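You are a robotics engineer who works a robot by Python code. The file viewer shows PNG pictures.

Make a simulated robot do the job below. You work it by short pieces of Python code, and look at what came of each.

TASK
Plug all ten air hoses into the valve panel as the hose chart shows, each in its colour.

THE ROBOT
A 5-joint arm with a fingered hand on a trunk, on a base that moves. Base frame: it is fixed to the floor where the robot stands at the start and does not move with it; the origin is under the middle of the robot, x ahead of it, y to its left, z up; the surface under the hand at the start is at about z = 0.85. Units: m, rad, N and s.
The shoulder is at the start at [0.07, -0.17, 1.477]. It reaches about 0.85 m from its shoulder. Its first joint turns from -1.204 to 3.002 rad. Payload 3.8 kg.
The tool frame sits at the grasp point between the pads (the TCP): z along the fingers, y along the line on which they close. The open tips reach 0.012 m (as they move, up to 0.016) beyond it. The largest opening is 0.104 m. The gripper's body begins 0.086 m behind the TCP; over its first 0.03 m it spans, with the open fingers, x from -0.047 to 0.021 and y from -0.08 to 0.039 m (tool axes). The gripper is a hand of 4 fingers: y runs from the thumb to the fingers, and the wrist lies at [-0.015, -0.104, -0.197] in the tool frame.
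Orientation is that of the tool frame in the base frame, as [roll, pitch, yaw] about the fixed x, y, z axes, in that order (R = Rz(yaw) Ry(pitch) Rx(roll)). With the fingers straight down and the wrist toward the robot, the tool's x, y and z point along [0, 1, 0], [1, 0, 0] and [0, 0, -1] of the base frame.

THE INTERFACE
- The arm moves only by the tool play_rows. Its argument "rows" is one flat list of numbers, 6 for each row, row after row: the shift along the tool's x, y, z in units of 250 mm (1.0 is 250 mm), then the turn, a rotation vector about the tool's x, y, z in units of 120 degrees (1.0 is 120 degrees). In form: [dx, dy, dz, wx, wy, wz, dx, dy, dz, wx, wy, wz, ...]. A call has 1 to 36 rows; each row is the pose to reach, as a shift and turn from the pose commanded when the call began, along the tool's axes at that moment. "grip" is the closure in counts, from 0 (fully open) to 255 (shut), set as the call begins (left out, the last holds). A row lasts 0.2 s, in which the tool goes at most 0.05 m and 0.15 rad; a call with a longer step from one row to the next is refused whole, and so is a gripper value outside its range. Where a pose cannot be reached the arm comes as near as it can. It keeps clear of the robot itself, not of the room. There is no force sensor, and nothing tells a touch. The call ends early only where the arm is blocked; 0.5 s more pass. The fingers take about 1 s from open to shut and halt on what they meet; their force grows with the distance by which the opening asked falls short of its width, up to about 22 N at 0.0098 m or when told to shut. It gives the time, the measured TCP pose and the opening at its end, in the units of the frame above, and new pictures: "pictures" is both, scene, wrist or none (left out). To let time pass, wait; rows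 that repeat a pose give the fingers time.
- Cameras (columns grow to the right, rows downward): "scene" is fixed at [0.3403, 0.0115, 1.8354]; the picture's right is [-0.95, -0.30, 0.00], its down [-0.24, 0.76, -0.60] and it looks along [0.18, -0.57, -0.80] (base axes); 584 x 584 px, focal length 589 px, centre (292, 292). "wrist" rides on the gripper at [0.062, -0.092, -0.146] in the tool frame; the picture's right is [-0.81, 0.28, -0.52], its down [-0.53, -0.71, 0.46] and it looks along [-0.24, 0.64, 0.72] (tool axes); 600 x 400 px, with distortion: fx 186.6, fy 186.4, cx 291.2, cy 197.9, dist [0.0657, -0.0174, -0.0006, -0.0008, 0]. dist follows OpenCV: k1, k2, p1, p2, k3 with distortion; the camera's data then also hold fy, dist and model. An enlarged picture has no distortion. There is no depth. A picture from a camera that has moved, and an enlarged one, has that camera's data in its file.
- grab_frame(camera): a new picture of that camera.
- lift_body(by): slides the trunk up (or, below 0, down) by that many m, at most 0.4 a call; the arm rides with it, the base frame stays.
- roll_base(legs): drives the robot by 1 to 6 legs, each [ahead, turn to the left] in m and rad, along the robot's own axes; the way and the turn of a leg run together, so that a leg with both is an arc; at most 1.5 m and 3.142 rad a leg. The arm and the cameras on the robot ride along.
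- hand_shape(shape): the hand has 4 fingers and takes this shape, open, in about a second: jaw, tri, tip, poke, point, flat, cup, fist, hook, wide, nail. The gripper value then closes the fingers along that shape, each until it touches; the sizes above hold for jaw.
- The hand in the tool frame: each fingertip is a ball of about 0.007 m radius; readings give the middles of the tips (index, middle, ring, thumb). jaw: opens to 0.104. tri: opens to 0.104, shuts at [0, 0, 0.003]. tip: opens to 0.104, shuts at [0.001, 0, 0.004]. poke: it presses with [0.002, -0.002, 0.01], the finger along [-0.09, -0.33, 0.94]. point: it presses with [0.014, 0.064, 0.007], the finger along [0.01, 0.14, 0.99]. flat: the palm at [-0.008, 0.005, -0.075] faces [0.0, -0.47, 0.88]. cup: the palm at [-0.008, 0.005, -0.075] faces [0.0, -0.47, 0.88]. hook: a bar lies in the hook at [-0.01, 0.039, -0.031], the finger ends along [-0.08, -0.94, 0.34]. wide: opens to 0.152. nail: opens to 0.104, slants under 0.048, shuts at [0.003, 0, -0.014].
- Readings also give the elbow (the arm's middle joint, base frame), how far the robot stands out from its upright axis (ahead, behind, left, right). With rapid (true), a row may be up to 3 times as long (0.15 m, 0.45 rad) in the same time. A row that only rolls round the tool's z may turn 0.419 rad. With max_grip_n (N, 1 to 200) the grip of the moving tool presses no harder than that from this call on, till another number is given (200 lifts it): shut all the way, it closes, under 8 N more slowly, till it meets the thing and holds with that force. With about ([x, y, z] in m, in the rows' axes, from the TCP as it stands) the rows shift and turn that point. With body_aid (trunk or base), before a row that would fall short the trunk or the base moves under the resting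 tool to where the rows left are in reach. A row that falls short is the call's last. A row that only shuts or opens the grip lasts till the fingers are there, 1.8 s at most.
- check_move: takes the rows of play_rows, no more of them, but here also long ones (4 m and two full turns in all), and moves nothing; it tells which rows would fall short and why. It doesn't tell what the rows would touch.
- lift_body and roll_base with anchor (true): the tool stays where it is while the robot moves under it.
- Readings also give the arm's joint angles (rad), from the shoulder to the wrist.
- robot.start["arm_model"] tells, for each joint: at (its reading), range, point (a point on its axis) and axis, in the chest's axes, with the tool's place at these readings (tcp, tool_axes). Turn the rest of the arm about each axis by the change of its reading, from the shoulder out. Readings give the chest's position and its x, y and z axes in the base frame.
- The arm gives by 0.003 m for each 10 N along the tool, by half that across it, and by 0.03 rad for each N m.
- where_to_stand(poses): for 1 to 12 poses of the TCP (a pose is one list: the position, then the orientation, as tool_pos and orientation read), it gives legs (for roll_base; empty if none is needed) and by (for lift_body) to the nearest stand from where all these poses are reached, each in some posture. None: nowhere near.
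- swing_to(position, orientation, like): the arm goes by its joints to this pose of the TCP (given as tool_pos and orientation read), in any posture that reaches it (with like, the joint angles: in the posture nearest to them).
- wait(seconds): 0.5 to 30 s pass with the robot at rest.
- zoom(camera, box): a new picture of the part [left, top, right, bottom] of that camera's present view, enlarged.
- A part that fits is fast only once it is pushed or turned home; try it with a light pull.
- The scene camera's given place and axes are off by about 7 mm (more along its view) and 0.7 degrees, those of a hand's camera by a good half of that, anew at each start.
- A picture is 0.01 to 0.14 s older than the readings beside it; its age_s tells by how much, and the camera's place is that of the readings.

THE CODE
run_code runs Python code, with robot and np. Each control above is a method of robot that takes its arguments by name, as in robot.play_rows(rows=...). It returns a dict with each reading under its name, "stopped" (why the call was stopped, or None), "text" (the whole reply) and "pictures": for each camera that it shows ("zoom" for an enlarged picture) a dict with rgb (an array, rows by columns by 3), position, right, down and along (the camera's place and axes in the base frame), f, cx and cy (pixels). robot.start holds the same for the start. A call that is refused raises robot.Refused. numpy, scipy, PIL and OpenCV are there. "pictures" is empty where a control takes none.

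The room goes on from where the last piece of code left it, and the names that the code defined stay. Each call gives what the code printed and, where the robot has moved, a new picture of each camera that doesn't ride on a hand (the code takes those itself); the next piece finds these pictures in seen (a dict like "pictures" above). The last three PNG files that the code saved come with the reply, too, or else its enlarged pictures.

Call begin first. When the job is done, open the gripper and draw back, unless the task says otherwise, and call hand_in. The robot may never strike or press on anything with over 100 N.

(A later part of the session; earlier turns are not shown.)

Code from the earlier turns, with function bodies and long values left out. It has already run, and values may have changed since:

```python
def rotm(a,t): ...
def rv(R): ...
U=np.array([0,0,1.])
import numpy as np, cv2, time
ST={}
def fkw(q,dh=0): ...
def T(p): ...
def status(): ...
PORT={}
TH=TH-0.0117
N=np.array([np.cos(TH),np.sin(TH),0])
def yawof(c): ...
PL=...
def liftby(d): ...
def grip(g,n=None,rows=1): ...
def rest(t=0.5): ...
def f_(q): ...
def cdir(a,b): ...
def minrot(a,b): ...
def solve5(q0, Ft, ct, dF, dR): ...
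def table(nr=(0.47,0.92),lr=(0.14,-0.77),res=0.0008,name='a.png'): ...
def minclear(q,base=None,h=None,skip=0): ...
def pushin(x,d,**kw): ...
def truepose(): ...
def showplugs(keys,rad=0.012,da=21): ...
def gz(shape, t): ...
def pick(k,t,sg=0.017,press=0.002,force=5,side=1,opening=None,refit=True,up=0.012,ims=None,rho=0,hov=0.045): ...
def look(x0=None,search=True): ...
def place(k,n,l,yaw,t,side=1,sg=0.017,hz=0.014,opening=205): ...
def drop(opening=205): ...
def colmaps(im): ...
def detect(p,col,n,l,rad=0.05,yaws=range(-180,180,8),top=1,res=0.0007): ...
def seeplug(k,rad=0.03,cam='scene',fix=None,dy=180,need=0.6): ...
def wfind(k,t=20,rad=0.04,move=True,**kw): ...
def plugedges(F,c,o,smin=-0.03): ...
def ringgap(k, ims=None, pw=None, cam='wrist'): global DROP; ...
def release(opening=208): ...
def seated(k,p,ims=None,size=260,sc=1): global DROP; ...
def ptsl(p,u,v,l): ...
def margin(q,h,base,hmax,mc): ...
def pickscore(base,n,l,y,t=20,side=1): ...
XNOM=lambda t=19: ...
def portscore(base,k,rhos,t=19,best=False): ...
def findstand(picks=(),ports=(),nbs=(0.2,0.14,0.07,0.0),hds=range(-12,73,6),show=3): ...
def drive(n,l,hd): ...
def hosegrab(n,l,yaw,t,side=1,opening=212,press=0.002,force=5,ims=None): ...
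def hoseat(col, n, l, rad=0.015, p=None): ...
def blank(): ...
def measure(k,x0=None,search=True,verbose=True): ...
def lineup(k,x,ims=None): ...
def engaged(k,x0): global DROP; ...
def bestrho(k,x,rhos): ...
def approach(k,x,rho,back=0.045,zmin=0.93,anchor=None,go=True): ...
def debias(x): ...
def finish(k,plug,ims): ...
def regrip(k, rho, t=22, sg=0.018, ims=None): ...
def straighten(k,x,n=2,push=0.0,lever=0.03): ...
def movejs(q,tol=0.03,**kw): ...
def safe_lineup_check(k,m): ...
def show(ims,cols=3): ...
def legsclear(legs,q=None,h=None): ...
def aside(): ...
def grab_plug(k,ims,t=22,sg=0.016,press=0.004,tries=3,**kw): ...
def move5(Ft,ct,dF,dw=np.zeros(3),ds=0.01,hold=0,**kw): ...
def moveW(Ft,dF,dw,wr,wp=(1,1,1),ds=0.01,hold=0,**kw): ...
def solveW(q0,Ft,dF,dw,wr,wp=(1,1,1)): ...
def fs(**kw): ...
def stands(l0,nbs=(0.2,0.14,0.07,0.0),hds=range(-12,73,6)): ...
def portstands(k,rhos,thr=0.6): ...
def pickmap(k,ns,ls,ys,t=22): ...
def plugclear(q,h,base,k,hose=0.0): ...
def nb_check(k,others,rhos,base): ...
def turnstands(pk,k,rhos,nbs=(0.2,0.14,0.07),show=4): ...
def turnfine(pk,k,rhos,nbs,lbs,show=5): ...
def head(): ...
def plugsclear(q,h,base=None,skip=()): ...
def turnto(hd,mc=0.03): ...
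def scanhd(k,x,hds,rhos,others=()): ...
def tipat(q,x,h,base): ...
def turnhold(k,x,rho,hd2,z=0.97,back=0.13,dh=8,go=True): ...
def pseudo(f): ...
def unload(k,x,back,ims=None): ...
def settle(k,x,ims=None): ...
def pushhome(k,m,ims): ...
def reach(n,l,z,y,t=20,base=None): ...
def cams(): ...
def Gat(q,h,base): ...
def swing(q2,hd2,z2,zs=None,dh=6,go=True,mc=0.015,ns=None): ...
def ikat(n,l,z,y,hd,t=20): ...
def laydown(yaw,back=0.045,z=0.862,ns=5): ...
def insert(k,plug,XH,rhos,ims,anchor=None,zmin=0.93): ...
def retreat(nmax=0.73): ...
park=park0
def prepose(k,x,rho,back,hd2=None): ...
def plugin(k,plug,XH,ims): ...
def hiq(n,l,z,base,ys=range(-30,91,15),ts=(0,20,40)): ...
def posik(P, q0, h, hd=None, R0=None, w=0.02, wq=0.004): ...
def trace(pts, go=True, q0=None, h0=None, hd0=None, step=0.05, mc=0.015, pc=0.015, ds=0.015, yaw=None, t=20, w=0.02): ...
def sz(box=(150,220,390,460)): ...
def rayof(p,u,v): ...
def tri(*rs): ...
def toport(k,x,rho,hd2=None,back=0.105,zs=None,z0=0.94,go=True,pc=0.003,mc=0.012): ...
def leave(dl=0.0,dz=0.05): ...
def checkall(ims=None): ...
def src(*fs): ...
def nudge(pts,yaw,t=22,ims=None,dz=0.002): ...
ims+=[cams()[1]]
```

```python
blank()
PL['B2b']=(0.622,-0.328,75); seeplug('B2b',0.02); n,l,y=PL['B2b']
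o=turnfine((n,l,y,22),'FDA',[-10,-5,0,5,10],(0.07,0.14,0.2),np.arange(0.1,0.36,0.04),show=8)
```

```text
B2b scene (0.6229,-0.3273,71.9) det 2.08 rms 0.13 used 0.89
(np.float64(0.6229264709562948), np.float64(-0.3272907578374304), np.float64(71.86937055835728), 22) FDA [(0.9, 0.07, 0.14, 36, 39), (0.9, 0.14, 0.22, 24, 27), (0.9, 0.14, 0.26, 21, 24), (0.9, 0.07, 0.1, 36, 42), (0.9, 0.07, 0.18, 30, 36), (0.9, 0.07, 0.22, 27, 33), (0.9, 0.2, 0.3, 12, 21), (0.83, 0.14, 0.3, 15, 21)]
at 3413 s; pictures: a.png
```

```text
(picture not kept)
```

```python
blank()
drive(0.14,0.23,23)
b=ST['base']
for hd in range(17,33,2):
    B=(b[0],b[1],TH+np.radians(hd)); print(hd,round(pickscore(B,n,l,y,22),2),round(portscore(B,'FDA',[-10,-5,0,5,10]),2))
```

```text
legs [[0.0, -0.524], [-0.137, 0.0], [0.0, 0.698], [0.451, 0.0], [0.0, -0.297]] 0.07015633624244275
tcp(T) [ 0.5591 -0.2312  1.0056] q [-1.019  1.318  1.904 -1.243  2.22 ] h 1.472 base(T) [0.1442 0.2227] hd 22.6 w 0.0205
17 1.0 -1
19 1.0 -1
21 1.0 -1
23 1.0 -1
25 1.0 -1
27 0.85 1.0
29 0.67 0.28
31 0.47 0.98
at 3421 s; pictures: scene, a.png
```

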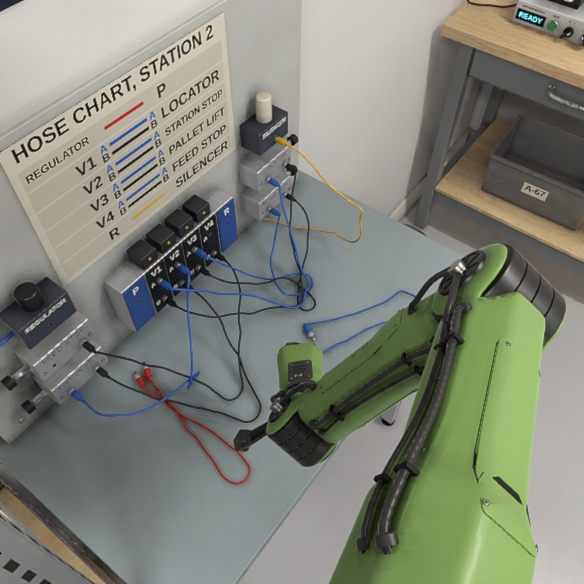

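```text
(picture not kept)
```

```python
blank()
ims=[]
try:
    XH=grab_plug('B2b',ims,opening=204)
    print(XH); status()
    scanhd('FDA',XH,[26,28,30,32,34,36,38],[-10,-5,0,5,10],others=['FDB','STA'])
finally: show(ims[-6:])
```

```text
pick B2b [-0.79  1.23  0.84  0.55  2.01] 1.308 ('table', 0.007) ('table', 0.052)
  refit [-0.1 -0.2] -0.3 rms 0.07 used 0.90
  err [  3.5   1.  -19.5] [-0.1 -0.  -0.5] loc 4
  err [ -0.3  -0.3 -19.9] [0.4 0.3 0. ] loc 5
  down [-0.1 -0.1 -3.1] [[0.0039, 0.0172, -0.0139], [0.003, -0.0171, -0.0141]]
  width 0.0094 0.0066
  F [18.  -2.9 -5.9] pitch 23.6 side -2.4 grip at -15.8 off y -0.2 out -1.3 rms 0.05 used 0.80 sd [0.2 0.4 0.6 0.7 0.6]
  F [18.6 -3.3 -5.5] pitch 22.5 side -4.5 grip at -16.6 off y 0.0 out -0.9 rms 0.05 used 0.80 sd [0.2 0.4 0.6 0.8 0.6]
[ 0.0186 -0.0033 -0.0055  0.3934 -0.0781]
tcp(T) [ 0.6251 -0.3249  0.852 ] q [-0.785  1.23   0.845  0.541  2.004] h 1.316 base(T) [0.1422 0.2216] hd 22.6 w 0.0053
28 10 [ 0.48  0.64  1.23 -1.62  2.02] 1.39 m 0.93 ('reg', 0.025) [('FDB', -0.0032), ('STA', 0.0697)]
30 10 [ 0.43  0.63  1.09 -1.46  2.08] 1.446 m 0.57 ('reg', 0.025) [('FDB', -0.0032), ('STA', 0.0698)]
32 5 [ 0.4   0.72  1.27 -1.66  2.07] 1.383 m 0.79 ('reg', 0.025) [('FDB', 0.0013), ('STA', 0.0712)]
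34 5 [ 0.35  0.71  1.15 -1.52  2.13] 1.435 m 0.76 ('reg', 0.025) [('FDB', 0.0013), ('STA', 0.0712)]
36 0 [ 0.31  0.79  1.29 -1.68  2.13] 1.385 m 0.75 ('rack', 0.013) [('FDB', 0.0029), ('STA', 0.072)]
38 0 [ 0.26  0.77  1.18 -1.56  2.19] 1.431 m 0.82 ('rack', 0.013) [('FDB', 0.0029), ('STA', 0.072)]
at 3435 s; pictures: scene, a.png
```

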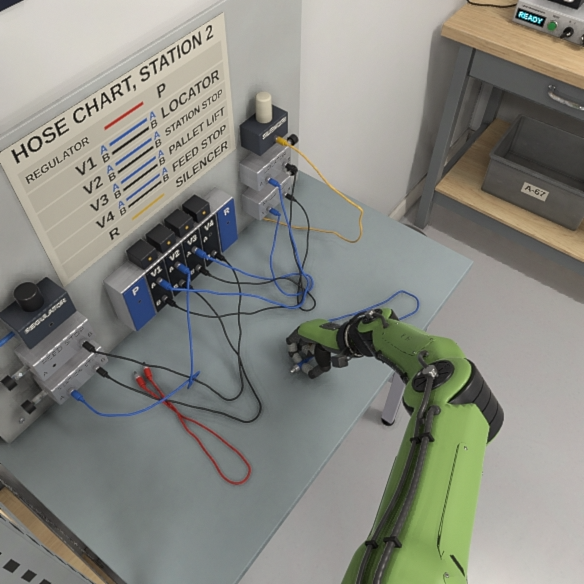

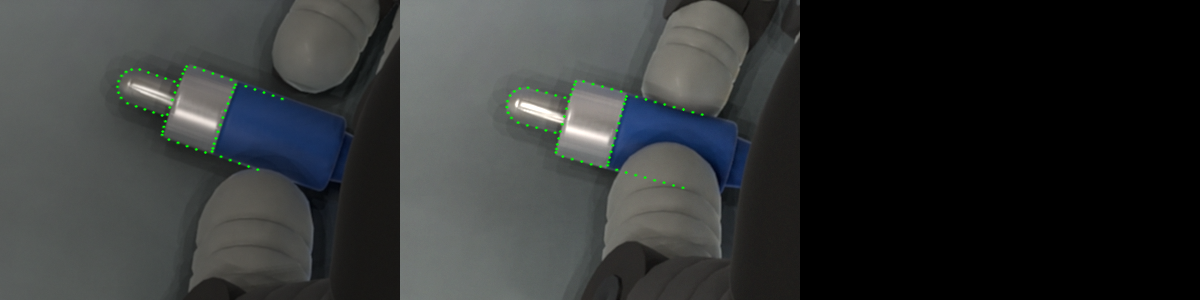

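```python
blank()
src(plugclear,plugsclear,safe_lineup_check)
scanhd('FDA',XH,[32,33,34,35,36,37,38,40],[-3,0,2,3.5],others=['FDB','STA'])
```

```text
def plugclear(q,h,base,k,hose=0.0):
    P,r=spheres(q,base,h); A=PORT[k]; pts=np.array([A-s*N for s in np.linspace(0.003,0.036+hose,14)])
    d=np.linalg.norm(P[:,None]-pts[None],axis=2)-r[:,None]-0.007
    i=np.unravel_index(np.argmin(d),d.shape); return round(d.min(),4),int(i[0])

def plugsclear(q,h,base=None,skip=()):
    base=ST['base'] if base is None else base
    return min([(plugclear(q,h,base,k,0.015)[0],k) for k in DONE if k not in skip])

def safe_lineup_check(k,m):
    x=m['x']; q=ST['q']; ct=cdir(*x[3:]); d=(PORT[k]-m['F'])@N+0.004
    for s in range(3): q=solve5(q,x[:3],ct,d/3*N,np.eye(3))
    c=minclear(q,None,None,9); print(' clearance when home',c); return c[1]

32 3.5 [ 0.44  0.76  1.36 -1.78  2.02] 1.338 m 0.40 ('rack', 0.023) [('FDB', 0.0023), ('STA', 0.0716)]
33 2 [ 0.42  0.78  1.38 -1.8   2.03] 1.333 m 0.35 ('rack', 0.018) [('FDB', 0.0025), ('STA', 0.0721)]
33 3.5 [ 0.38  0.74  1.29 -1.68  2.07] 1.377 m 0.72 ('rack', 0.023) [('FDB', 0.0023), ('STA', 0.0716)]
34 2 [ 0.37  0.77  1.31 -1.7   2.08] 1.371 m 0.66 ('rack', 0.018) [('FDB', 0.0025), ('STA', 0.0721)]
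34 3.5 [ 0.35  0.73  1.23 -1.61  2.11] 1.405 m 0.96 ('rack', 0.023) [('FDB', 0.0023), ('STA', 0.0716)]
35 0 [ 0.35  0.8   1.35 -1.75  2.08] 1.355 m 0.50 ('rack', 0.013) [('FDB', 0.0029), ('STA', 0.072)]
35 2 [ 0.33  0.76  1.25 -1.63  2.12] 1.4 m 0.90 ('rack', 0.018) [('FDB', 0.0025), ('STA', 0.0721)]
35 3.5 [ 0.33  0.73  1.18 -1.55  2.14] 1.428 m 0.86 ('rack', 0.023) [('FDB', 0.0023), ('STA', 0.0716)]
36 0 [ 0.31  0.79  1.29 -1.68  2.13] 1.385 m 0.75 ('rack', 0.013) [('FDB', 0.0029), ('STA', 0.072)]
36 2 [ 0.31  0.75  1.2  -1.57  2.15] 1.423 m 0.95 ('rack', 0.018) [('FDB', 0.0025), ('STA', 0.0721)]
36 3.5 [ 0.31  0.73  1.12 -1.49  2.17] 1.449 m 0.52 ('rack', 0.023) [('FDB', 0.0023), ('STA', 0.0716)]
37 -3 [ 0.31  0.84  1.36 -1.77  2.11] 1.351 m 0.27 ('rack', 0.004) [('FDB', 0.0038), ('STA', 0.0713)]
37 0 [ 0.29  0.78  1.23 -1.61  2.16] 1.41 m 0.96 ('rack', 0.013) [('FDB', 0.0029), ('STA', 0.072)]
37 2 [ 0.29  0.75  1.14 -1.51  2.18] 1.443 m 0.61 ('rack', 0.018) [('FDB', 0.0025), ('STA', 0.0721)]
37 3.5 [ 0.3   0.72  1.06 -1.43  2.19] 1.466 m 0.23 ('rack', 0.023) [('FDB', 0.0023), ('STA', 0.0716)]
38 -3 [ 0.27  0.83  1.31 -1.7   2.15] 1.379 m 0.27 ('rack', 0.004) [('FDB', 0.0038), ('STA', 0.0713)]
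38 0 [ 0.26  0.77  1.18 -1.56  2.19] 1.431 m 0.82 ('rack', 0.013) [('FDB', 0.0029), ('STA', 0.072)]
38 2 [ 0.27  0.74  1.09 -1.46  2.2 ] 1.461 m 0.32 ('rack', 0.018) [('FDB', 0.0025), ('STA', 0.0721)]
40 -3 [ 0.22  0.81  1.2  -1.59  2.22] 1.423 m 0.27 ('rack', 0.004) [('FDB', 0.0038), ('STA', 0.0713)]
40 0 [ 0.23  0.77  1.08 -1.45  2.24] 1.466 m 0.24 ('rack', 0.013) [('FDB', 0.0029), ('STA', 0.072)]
at 3435 s; pictures: a.png
```

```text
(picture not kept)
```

```python
blank()
ims=[]
trace([(0.62,-0.34,0.95,1.41,None),(0.62,-0.36,1.10,1.48,None)],mc=0.002,w=0.01,step=0.04)
ims.append(sz([200,220,460,480]))
trace([(0.66,-0.22,1.17,1.48,27)],mc=0.01,w=0.01,step=0.04,yaw=25)
ims.append(sz([160,220,420,480])); ims.append(cams()[1])
show(ims)
toport('FDA',XH,3.5,hd2=34,zs=1.08,pc=-0.004,go=False)
```

```text
to [ 0.62 -0.34  0.95  1.41 22.6 ] q [-0.76  1.2   0.82  0.51  1.97] err 0.000 clear 0.029 table plugs 0.154 V3B yaw 70 tilt 20
  to [ 0.62 -0.36  1.1   1.48 22.6 ] q [-0.86  1.36  0.62  0.89  2.13] err 0.000 clear 0.112 table plugs 0.159 V3A yaw 74 tilt 25
  to [ 0.66 -0.22  1.17  1.48 27.  ] q [-1.03  1.56  0.68  1.32  2.88] err 0.001 clear 0.173 rack plugs 0.178 V2A yaw 43 tilt 61
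toport FDA h 1.409 back 0.045 [ 0.18  0.76  1.45 -1.72  2.2 ]
  hd 27 h 1.415 clear 0.149 plugs 0.113 V2A G [ 0.66 -0.22  1.17] .. [ 0.69 -0.23  1.08]
  hd 27 h 1.436 clear 0.120 plugs 0.095 V2A G [ 0.69 -0.23  1.1 ] .. [ 0.72 -0.24  1.08]
  hd 28 h 1.453 clear 0.095 plugs 0.081 V1A G [ 0.73 -0.23  1.1 ] .. [ 0.75 -0.24  1.08]
  hd 29 h 1.467 clear 0.075 plugs 0.074 V1A G [ 0.76 -0.23  1.09] .. [ 0.78 -0.24  1.08]
  hd 29 h 1.478 clear 0.055 plugs 0.072 V1A G [ 0.79 -0.23  1.09] .. [ 0.81 -0.24  1.08]
  hd 30 h 1.483 clear 0.040 plugs 0.066 V1A G [ 0.81 -0.23  1.08] .. [ 0.83 -0.23  1.08]
  hd 30 h 1.483 clear 0.028 plugs 0.057 V1A G [ 0.83 -0.22  1.08] .. [ 0.84 -0.22  1.07]
  hd 31 h 1.483 clear 0.021 plugs 0.054 V1A G [ 0.84 -0.21  1.07] .. [ 0.85 -0.2   1.06]
  hd 32 h 1.483 clear 0.017 plugs 0.054 V1A G [ 0.85 -0.19  1.06] .. [ 0.85 -0.17  1.06]
  hd 32 h 1.483 clear 0.026 plugs 0.044 FDB G [ 0.86 -0.17  1.06] .. [ 0.85 -0.14  1.06]
  hd 33 h 1.483 clear 0.030 plugs 0.039 FDB G [ 0.86 -0.13  1.06] .. [ 0.85 -0.11  1.06]
  hd 33 h 1.483 clear 0.029 plugs 0.039 FDB G [ 0.85 -0.1   1.06] .. [ 0.84 -0.07  1.07]
  hd 34 h 1.409 clear 0.012 plugs 0.009 FDB G [ 0.84 -0.06  1.07] .. [ 0.82 -0.02  1.01]
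at 3464 s; pictures: scene, a.png
```

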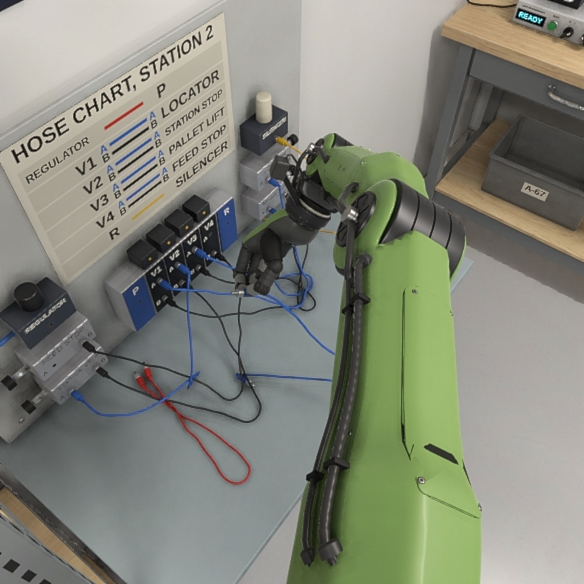

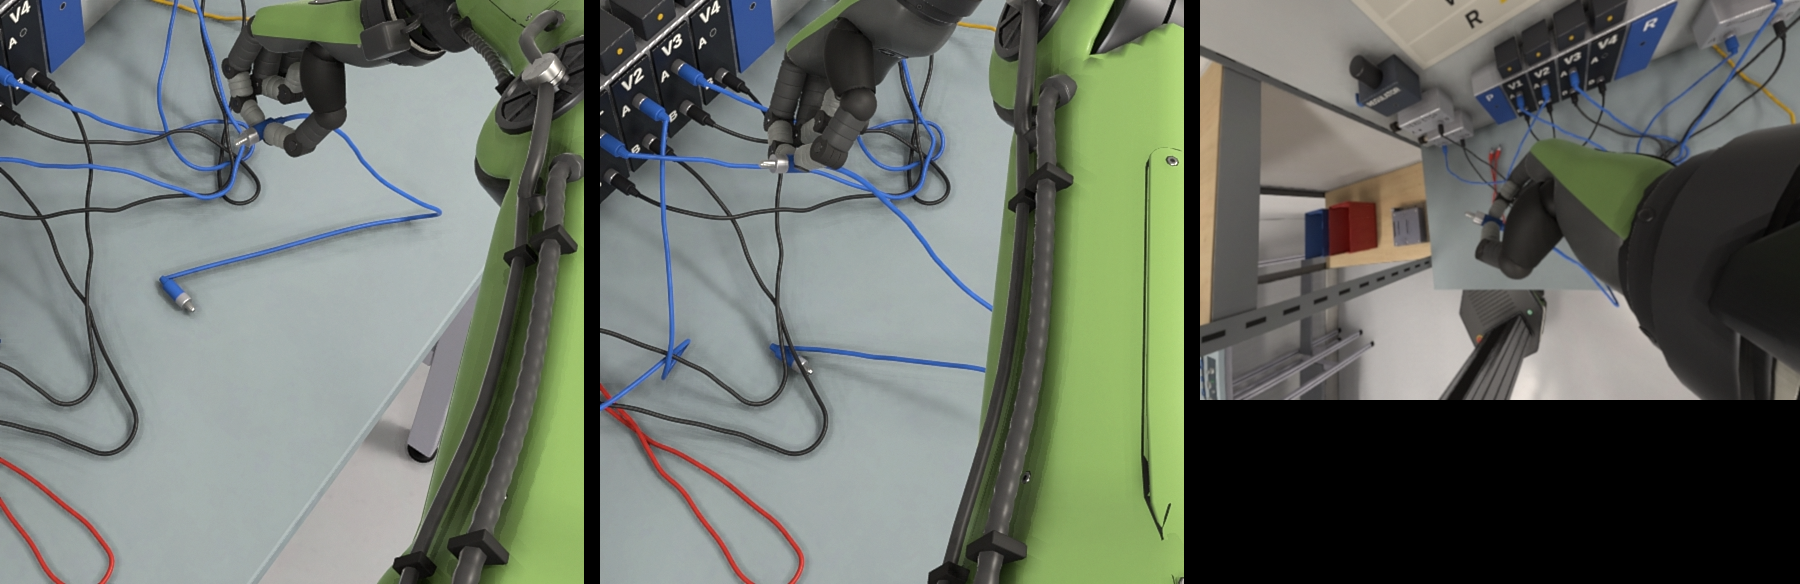

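```python
blank()
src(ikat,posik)
status()
for q2 in ([-0.45,1.1,1.85,-1.7,2.45],[-0.3,1.0,1.8,-1.75,2.4]):
    q2=np.array(q2); b=ST['base']; B=(b[0],b[1],TH+np.radians(28)); print(Gat(q2,1.48,B).round(3), np.degrees(yawof((rotm(U,np.radians(28-head()))@fkw(q2,0)[1])[:,0])))
    swing(q2,28,1.08,zs=1.08,go=False)
```

```text
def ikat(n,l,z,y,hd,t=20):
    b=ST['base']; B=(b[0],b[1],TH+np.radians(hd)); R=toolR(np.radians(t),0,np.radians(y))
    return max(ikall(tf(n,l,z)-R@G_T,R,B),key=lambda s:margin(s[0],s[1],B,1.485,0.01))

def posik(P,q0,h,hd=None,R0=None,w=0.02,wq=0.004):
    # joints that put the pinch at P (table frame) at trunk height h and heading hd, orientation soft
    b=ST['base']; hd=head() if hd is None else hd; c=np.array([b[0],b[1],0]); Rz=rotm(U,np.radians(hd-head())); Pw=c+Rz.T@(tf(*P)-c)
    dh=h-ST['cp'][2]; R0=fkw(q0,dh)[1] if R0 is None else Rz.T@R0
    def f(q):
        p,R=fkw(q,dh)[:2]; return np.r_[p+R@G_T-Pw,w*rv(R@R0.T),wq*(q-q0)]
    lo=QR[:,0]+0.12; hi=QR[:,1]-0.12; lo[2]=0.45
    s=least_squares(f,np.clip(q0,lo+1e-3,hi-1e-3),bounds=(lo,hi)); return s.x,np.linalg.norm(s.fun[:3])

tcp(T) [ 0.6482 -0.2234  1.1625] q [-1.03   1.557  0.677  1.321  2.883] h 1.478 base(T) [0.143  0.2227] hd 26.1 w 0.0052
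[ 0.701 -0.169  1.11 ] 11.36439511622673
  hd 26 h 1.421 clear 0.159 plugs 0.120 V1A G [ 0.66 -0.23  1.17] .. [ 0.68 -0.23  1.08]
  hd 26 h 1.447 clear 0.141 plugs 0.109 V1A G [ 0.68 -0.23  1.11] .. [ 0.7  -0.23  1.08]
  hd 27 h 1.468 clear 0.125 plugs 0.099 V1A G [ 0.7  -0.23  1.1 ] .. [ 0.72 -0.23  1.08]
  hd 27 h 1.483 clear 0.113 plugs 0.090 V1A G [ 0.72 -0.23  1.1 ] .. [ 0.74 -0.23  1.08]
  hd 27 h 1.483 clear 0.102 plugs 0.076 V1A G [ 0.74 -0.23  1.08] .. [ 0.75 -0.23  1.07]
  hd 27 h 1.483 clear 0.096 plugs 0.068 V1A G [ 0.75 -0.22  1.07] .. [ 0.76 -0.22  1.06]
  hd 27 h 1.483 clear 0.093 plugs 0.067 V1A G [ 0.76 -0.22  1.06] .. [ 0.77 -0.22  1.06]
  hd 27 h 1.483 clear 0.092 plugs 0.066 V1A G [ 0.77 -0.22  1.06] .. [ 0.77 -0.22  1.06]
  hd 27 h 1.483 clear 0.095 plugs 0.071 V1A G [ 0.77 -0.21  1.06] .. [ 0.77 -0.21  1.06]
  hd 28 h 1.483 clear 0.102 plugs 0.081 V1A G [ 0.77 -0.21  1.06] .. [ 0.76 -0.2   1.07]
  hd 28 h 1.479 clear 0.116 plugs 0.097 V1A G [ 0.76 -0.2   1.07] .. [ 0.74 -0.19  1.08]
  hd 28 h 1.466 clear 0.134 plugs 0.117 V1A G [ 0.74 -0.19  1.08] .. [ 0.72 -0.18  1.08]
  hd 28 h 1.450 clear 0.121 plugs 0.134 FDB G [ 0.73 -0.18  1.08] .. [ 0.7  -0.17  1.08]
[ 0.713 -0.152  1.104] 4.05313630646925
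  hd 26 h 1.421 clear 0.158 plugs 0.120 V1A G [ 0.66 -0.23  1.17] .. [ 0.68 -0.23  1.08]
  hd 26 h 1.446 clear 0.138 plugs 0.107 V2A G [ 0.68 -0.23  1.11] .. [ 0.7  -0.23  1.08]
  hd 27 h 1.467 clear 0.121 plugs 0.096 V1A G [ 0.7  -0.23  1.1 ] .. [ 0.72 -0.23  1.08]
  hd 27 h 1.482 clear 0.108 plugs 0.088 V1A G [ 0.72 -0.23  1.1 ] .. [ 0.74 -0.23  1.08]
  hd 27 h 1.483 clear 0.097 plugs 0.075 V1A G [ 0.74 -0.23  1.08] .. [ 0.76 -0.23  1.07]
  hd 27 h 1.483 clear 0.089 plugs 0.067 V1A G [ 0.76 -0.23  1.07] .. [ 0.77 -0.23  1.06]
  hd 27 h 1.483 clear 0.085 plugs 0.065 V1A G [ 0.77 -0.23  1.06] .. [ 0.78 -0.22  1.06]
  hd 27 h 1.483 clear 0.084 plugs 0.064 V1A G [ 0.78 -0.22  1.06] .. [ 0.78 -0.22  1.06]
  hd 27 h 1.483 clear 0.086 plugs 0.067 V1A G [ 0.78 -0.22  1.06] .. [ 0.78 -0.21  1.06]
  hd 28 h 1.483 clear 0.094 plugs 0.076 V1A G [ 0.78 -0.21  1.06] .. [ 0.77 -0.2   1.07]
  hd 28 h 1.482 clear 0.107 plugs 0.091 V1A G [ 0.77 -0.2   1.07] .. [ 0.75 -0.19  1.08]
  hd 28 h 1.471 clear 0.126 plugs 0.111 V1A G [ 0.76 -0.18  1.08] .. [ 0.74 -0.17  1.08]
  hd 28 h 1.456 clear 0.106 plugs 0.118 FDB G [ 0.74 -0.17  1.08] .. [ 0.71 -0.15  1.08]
at 3464 s; pictures: a.png
```

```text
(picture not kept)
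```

```python
blank()
swing(np.array([-0.35,1.0,1.85,-1.75,2.42]),28,1.08,zs=1.08)
ims=[cams()[1],sz([100,260,400,560])]
XH2,im=look(XH); ims.append(im); print(XH2)
show(ims)
toport('FDA',XH,4.5,hd2=34,zs=1.03,pc=-0.004,go=False)
```

```text
hd 26 h 1.422 clear 0.159 plugs 0.121 V1A G [ 0.66 -0.23  1.17] .. [ 0.68 -0.23  1.08]
  hd 26 h 1.448 clear 0.141 plugs 0.109 V2A G [ 0.68 -0.23  1.11] .. [ 0.7  -0.23  1.08]
  hd 27 h 1.470 clear 0.125 plugs 0.099 V1A G [ 0.7  -0.23  1.1 ] .. [ 0.72 -0.23  1.08]
  hd 27 h 1.483 clear 0.113 plugs 0.088 V1A G [ 0.72 -0.23  1.09] .. [ 0.74 -0.23  1.08]
  hd 27 h 1.483 clear 0.103 plugs 0.073 V1A G [ 0.74 -0.23  1.08] .. [ 0.75 -0.23  1.06]
  hd 27 h 1.483 clear 0.095 plugs 0.065 V1A G [ 0.75 -0.22  1.06] .. [ 0.76 -0.22  1.06]
  hd 27 h 1.483 clear 0.093 plugs 0.062 V1A G [ 0.76 -0.22  1.06] .. [ 0.77 -0.22  1.05]
  hd 27 h 1.483 clear 0.091 plugs 0.061 V1A G [ 0.77 -0.21  1.05] .. [ 0.77 -0.21  1.05]
  hd 27 h 1.483 clear 0.094 plugs 0.065 V1A G [ 0.77 -0.21  1.05] .. [ 0.77 -0.2   1.06]
  hd 28 h 1.483 clear 0.103 plugs 0.076 V1A G [ 0.77 -0.2   1.06] .. [ 0.76 -0.19  1.06]
  hd 28 h 1.483 clear 0.117 plugs 0.092 V1A G [ 0.76 -0.19  1.06] .. [ 0.74 -0.18  1.07]
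  hd 28 h 1.478 clear 0.133 plugs 0.116 V1A G [ 0.74 -0.17  1.07] .. [ 0.72 -0.16  1.08]
  hd 28 h 1.463 clear 0.101 plugs 0.127 FDB G [ 0.72 -0.16  1.08] .. [ 0.7  -0.14  1.08]
tcp(T) [ 0.6988 -0.1499  1.0691] q [-0.347  0.995  1.843 -1.745  2.414] h 1.464 base(T) [0.1427 0.2227] hd 27.8 w 0.005
  F [18.5 -1.7 -5.4] pitch 16.3 side -0.5 grip at -16.4 off y 0.5 out 1.0 rms 0.10 used 0.82 sd [0.2 0.4 0.6 0.8 0.5]
[ 0.0185 -0.0017 -0.0054  0.2839 -0.0083]
toport FDA h 1.428 back 0.045 [ 0.17  0.74  1.41 -1.67  2.21]
  hd 30 h 1.426 clear 0.084 plugs 0.080 FDB G [ 0.71 -0.13  1.08] .. [ 0.74 -0.12  1.03]
  hd 32 h 1.438 clear 0.055 plugs 0.040 FDB G [ 0.75 -0.1   1.04] .. [ 0.78 -0.08  1.03]
  hd 34 h 1.428 clear 0.016 plugs 0.008 FDB G [ 0.79 -0.05  1.03] .. [ 0.82 -0.02  1.01]
at 3490 s; pictures: scene, a.png
```

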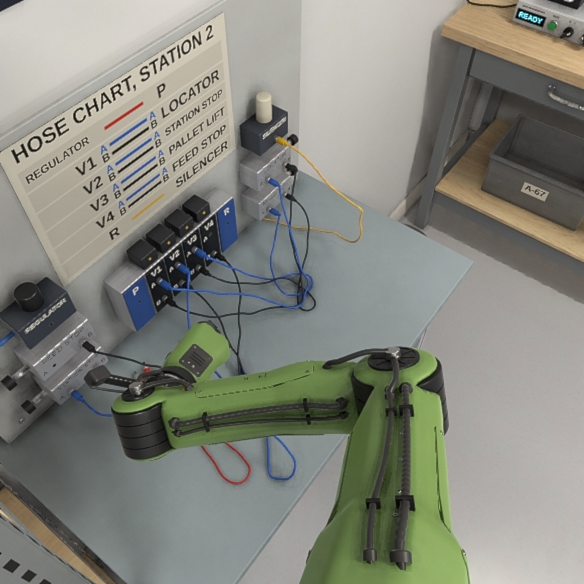

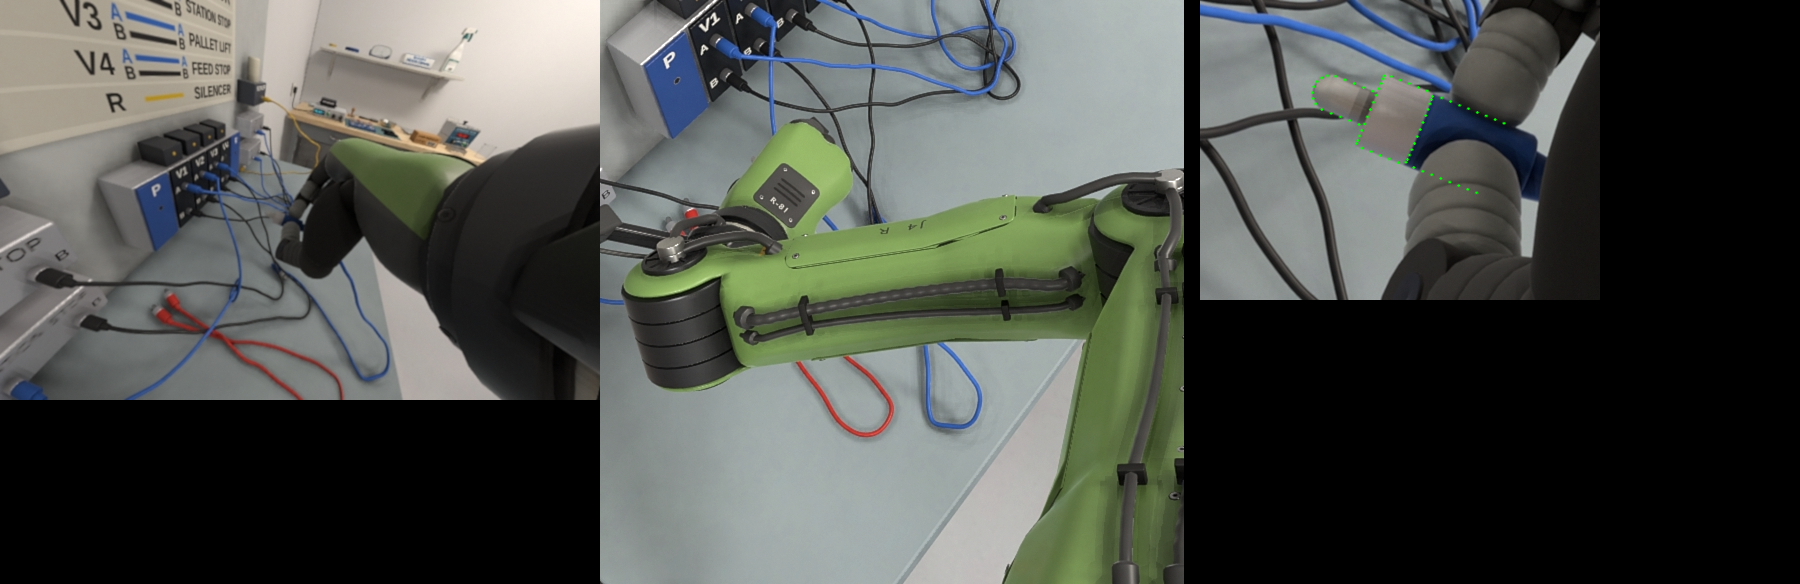

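```python
blank()
XH=(XH+XH2)/2
toport('FDA',XH,4.5,hd2=34,zs=1.04,pc=-0.004)
print(minclear(ST['q'],None,None,9))
ims=cams(); show(ims)
```

```text
toport FDA h 1.446 back 0.060 [ 0.19  0.72  1.34 -1.63  2.15]
  hd 31 h 1.450 clear 0.071 plugs 0.069 FDB G [ 0.72 -0.12  1.08] .. [ 0.76 -0.1   1.04]
  hd 34 h 1.446 clear 0.016 plugs 0.019 FDB G [ 0.77 -0.07  1.04] .. [ 0.81 -0.02  1.01]
tcp(T) [ 0.8106 -0.02    1.001 ] q [ 0.141  0.723  1.412 -1.663  2.173] h 1.448 base(T) [0.1447 0.2219] hd 34.1 w 0.005
('rack', 0.019)
at 3500 s; pictures: scene, a.png
```

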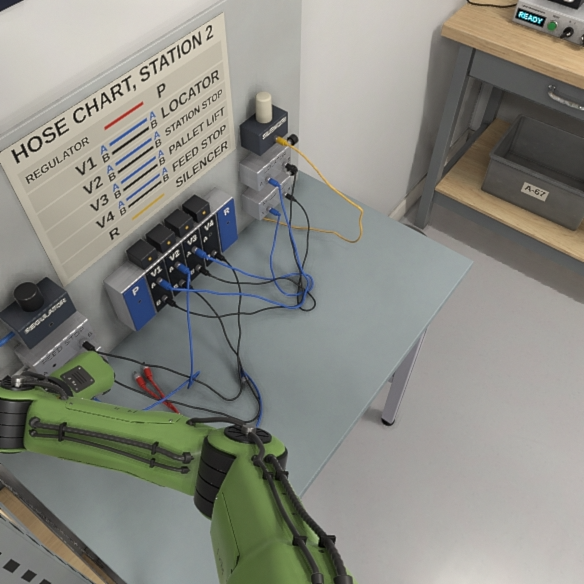

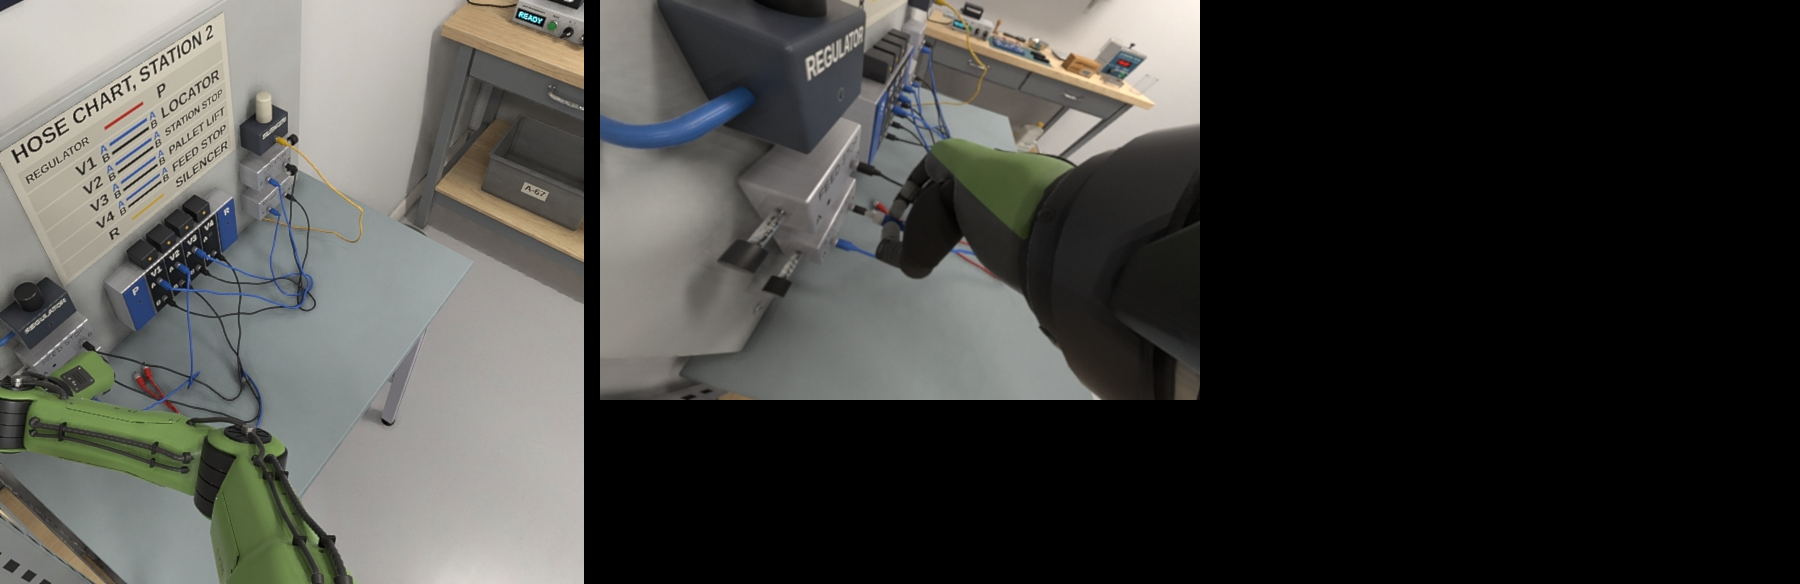

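```python
blank()
ims=[]
try:
    plugin('FDA','B2b',XH,ims)
finally:
    show(ims[-6:])
print(minclear(ST['q'],None,None,9)); status()
```

```text
tip [-35.1  -0.9   1.7] yaw -1.9 pit 3.4 | t 16.0 s -0.5 at -16.4 y 0.8 out 1.5 rms 0.08 u 0.82 w 5.0 | loc 19
 tip [-15.9   0.   -0.2] yaw -0.3 pit 0.4 | t 15.6 s -0.3 at -16.5 y 0.8 out 1.7 rms 0.05 u 0.86 w 5.0 | loc 12
 tip [-9.3 -0.6  0.8] yaw 0.1 pit 0.4 | t 15.3 s -0.6 at -16.5 y 0.8 out 1.7 rms 0.09 u 0.85 w 5.0 | loc 8
 tip [-3.3 -0.   1.1] yaw -0.4 pit -0.6 | t 16.0 s -0.0 at -16.4 y 0.7 out 1.6 rms 0.07 u 0.85 w 5.0 | loc 4
 clearance when home ('reg', 0.01)
 F [-5.9  1.9 -0.7] yaw -2.5 pit 2.1 G [-21.    3.4  -0.3] | t 13.5 at -15.1 out 0.9 rms 0.08 u 0.84 w 4.6 | loc 0
 F [-5.4  0.  -0.1] yaw 0.1 pit -0.1 G [-19.6   0.7   1. ] | t 15.4 at -14.2 out 1.1 rms 0.11 u 0.75 w 4.5 | loc 0
 F [-1.3  0.5 -0.1] yaw 2.0 pit 0.5 G [-13.6   0.9   1. ] | t 14.9 at -12.3 out 1.2 rms 0.15 u 0.57 w 4.5 | loc 0
 F [-0.6  0.6  0.5] yaw 2.1 pit 1.0 G [-12.3   1.    1.8] | t 14.6 at -11.6 out 1.5 rms 0.15 u 0.55 w 4.2 | loc 0
 F [0.5 1.1 3.9] yaw 8.5 pit 14.4 G [-12.5   0.1   2.4] | t 1.5 at -12.9 out 1.7 rms 0.16 u 0.52 w 4.2 | loc 0
   (np.float64(0.4), 21.2, array([ 1.3, -3.6]))
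 cmd 26.0 slip 1.5
   unload (np.float64(0.21), 20.8, array([-0.,  3.]))
   unload (np.float64(-2.16), 1.3, array([-0.4,  3.1]))
   unload (np.float64(-0.29), 16.1, array([-0.3,  2.7]))
   unload (np.float64(-0.79), 21.4, array([-0.3,  1.4]))
   unloaded (np.float64(-0.92), 23.8, array([ 0.1, -1. ]))
FDA seated: gap 0.16 off [0.1 0.1] ang [-2.1 -2.3] rms 0.10 used 0.92 loc 14
('rack', 0.012)
tcp(T) [ 0.8237 -0.0186  1.0248] q [ 0.23   0.735  1.372 -1.721  2.039] h 1.447 base(T) [0.143 0.224] hd 34.1 w 0.019
at 3523 s; pictures: scene, a.png
```

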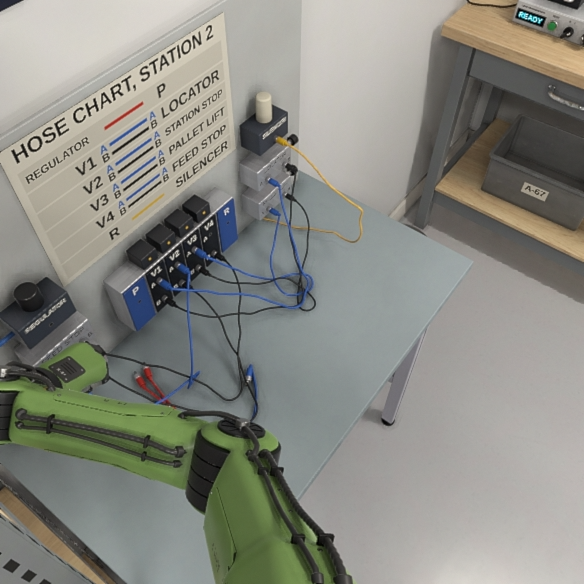

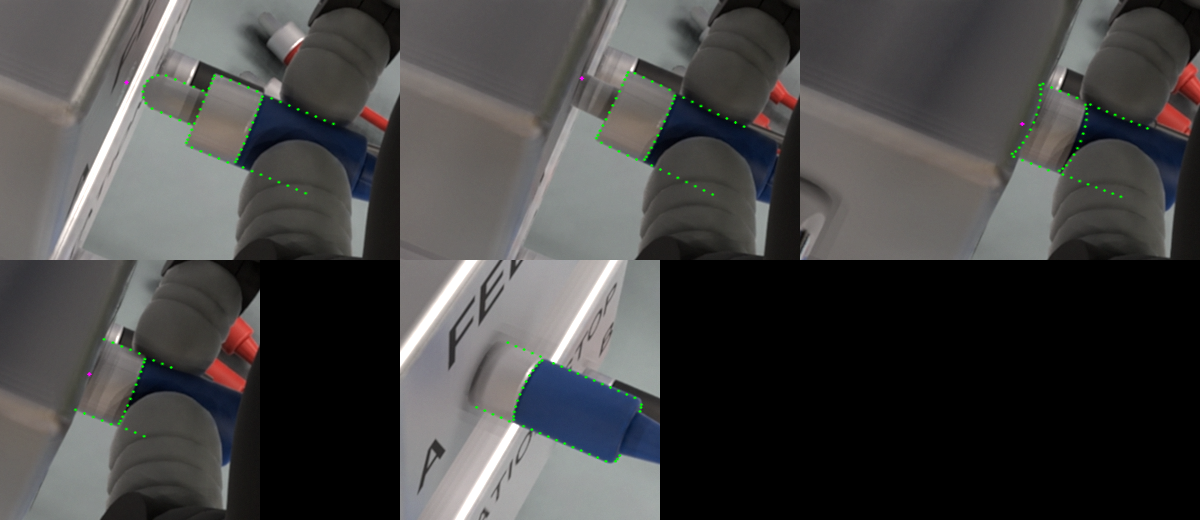

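```python
blank()
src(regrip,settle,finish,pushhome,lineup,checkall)
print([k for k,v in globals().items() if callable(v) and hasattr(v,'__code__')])
```

```text
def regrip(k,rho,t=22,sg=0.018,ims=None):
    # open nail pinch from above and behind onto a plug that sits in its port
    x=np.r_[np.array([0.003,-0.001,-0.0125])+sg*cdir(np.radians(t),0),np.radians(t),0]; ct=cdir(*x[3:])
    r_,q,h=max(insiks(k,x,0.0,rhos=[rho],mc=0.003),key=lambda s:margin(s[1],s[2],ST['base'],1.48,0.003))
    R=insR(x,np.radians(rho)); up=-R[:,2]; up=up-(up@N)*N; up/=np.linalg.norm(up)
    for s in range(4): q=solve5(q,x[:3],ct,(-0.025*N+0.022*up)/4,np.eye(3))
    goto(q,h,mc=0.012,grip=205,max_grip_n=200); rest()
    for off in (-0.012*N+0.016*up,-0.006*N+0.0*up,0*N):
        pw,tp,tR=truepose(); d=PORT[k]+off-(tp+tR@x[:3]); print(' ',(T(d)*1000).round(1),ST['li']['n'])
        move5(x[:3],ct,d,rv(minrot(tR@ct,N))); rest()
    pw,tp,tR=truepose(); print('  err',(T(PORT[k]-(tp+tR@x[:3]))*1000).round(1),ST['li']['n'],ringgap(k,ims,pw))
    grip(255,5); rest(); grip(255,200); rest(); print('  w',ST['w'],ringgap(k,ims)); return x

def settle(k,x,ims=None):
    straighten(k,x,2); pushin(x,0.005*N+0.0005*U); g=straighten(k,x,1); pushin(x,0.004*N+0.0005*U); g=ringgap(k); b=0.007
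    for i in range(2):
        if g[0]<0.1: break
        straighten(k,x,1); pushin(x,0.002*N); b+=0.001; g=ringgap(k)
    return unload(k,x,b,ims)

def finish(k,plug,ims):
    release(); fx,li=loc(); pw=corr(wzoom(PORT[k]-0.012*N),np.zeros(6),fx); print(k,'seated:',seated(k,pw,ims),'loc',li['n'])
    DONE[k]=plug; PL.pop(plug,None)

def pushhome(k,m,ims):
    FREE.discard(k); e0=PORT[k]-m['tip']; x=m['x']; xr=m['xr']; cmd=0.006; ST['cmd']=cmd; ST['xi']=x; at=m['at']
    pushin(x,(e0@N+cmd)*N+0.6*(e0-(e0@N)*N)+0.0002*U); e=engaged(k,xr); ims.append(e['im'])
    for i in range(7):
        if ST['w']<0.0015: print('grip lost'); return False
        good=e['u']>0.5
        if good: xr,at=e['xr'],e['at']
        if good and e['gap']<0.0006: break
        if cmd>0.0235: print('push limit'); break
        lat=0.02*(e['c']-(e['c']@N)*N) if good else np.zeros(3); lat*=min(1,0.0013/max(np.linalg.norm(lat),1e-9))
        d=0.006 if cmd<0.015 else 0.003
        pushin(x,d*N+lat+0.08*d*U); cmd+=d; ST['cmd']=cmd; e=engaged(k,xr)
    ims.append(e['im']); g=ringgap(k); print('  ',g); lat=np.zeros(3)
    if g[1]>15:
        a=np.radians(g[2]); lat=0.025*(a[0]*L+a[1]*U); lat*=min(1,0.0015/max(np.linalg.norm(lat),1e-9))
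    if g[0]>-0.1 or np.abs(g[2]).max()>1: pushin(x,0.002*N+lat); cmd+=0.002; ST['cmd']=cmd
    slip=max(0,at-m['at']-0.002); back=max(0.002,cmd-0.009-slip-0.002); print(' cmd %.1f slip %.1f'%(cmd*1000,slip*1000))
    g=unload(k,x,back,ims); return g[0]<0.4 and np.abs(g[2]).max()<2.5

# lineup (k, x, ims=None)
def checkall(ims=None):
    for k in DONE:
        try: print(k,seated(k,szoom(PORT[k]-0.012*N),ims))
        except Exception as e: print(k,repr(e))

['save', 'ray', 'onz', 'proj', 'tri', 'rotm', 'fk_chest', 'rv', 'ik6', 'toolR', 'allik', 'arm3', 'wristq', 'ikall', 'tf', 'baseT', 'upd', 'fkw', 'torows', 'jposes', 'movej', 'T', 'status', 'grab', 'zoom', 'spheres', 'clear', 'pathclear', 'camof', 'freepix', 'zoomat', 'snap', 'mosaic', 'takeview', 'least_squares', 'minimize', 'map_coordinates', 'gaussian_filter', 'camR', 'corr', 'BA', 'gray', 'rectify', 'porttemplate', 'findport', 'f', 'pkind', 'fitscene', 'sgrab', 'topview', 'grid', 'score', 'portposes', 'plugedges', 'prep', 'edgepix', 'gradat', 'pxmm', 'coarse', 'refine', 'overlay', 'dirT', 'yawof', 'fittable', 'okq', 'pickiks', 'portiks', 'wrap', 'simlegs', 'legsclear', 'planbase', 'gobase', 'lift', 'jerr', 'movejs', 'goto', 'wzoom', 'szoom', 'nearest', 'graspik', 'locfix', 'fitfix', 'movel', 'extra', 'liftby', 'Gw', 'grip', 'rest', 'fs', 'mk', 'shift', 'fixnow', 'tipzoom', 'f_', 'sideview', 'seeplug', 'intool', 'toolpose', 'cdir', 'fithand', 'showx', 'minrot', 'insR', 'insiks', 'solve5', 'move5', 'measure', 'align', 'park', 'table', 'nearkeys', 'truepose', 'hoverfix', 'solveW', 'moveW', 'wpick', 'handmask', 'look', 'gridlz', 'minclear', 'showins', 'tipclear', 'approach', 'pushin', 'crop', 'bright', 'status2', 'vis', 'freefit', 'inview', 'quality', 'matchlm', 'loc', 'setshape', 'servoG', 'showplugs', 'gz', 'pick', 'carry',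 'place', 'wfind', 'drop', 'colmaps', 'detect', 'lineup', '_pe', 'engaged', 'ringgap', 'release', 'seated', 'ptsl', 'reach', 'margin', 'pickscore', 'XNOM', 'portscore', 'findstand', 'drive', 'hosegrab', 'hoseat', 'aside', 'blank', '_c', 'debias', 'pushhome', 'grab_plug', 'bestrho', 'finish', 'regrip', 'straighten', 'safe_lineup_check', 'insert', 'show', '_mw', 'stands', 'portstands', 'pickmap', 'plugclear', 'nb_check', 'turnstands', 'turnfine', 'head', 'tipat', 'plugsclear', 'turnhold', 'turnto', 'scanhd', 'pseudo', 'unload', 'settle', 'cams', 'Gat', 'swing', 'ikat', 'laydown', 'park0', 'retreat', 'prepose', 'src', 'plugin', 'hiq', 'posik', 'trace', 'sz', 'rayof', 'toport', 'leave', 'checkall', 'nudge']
at 3523 s; pictures: a.png
```

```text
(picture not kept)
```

```python
blank()
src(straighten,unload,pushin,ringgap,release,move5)
def regrip2(k,t=21,sg=0.018,ims=None,mc=0.008,go=True):
    x=np.r_[np.array([0.003,-0.001,-0.0125])+sg*cdir(np.radians(t),0),np.radians(t),0]; ct=cdir(*x[3:])
    for off in (-0.014*N+0.012*U,-0.006*N+0.0*U,0*N):
        pw,tp,tR=truepose(); d=PORT[k]+off-(tp+tR@x[:3]); w=rv(minrot(tR@ct,N))
        q=ST['q']
        for s in range(3): q=solve5(q,x[:3],ct,d/3,rotm(w/np.linalg.norm(w),np.linalg.norm(w)/3))
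        c=minclear(q,None,None,9); print(' ',(T(d)*1000).round(1),np.degrees(T(w)).round(1),ST['li']['n'],c,plugsclear(q,ST['cp'][2],skip=(k,)))
        if not go: continue
        assert c[1]>mc
        move5(x[:3],ct,d,w); rest()
    if not go: return
    pw,tp,tR=truepose(); print('  err',(T(PORT[k]-(tp+tR@x[:3]))*1000).round(1),ST['li']['n'],ringgap(k,ims,pw))
    grip(255,5); rest(); grip(255,200); rest(); print('  w',ST['w'],ringgap(k,ims)); return x
regrip2('FDA',go=False)
```

```text
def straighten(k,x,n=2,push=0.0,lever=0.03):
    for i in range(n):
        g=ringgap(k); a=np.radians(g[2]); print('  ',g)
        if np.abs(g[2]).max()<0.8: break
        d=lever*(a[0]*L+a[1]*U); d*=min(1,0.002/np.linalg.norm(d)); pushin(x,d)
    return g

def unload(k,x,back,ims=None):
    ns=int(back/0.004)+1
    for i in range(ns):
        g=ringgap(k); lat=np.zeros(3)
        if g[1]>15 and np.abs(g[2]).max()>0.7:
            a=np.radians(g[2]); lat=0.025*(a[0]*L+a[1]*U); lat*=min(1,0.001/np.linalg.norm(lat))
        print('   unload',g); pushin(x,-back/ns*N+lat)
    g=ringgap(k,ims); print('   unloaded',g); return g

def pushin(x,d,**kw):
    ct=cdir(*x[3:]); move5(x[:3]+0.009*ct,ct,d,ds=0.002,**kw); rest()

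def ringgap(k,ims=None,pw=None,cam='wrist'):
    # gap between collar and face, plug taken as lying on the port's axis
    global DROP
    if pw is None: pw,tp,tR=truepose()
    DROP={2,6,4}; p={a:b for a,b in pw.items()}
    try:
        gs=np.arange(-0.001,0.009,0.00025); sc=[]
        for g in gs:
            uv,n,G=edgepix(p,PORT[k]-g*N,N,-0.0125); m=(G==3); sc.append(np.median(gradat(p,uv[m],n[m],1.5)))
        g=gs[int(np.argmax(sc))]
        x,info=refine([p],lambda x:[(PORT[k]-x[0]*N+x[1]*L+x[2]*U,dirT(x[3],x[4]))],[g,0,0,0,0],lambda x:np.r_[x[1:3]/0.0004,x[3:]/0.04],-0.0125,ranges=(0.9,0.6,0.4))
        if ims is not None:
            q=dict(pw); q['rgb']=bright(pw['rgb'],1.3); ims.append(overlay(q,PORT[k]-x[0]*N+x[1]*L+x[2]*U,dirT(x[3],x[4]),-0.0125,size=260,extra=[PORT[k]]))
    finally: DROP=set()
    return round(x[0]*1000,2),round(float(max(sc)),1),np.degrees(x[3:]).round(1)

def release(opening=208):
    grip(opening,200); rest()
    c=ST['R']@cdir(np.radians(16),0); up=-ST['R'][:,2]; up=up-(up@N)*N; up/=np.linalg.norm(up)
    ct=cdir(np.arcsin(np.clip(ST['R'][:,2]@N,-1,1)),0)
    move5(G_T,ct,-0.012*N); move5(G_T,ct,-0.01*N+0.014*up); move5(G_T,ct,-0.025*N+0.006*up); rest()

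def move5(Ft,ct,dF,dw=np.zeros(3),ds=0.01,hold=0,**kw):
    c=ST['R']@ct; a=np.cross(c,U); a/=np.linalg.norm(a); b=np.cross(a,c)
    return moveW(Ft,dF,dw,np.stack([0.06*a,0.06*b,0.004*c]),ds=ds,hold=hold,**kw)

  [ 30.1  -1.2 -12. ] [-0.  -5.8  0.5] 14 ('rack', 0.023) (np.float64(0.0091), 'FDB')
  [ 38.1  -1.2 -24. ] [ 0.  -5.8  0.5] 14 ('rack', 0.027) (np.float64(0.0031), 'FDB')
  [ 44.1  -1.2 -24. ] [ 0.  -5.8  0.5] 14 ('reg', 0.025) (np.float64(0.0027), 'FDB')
at 3523 s; pictures: a.png
```

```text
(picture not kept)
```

```python
blank()
ims=[]
try:
    x=regrip2('FDA',ims=ims)
    settle('FDA',x,ims)
    print('pull test'); 
    for i in range(2):
        pushin(x,-0.002*N); print('   pulled',2*(i+1),ringgap('FDA',ims if i else None))
    pushin(x,0.005*N); print('   back',ringgap('FDA'))
finally: show(ims[-6:])
```

```text
[ 30.1  -1.2 -12. ] [ 0.  -5.8  0.5] 14 ('rack', 0.023) (np.float64(0.0091), 'FDB')
  [  7.4   1.3 -11.9] [-0.   0.   0.3] 7 ('rack', 0.027) (np.float64(0.0025), 'FDB')
  [ 6.6  0.4 -1.3] [0.  0.1 0.2] 7 ('reg', 0.025) (np.float64(0.0027), 'FDB')
  err [0.9 0.2 0.8] 4 (np.float64(-0.02), 23.0, array([-1.3, -1. ]))
  w 0.0059 (np.float64(0.06), 24.0, array([ 0.8, -0.8]))
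   (np.float64(0.07), 24.2, array([ 0.7, -0.9]))
   (np.float64(0.08), 23.6, array([ 1. , -0.7]))
   (np.float64(-0.02), 24.0, array([ 1.6, -0.4]))
   unload (np.float64(-0.37), 25.0, array([-0.1, -0.3]))
   unload (np.float64(-0.29), 25.8, array([0.2, 0.1]))
   unloaded (np.float64(-0.26), 25.0, array([-0.5,  0. ]))
pull test
   pulled 2 (np.float64(-0.26), 24.4, array([-0.9,  0.3]))
   pulled 4 (np.float64(-0.13), 21.9, array([-1.9,  0.2]))
   back (np.float64(-0.21), 22.7, array([-1.6,  0.9]))
at 3543 s; pictures: scene, a.png
```

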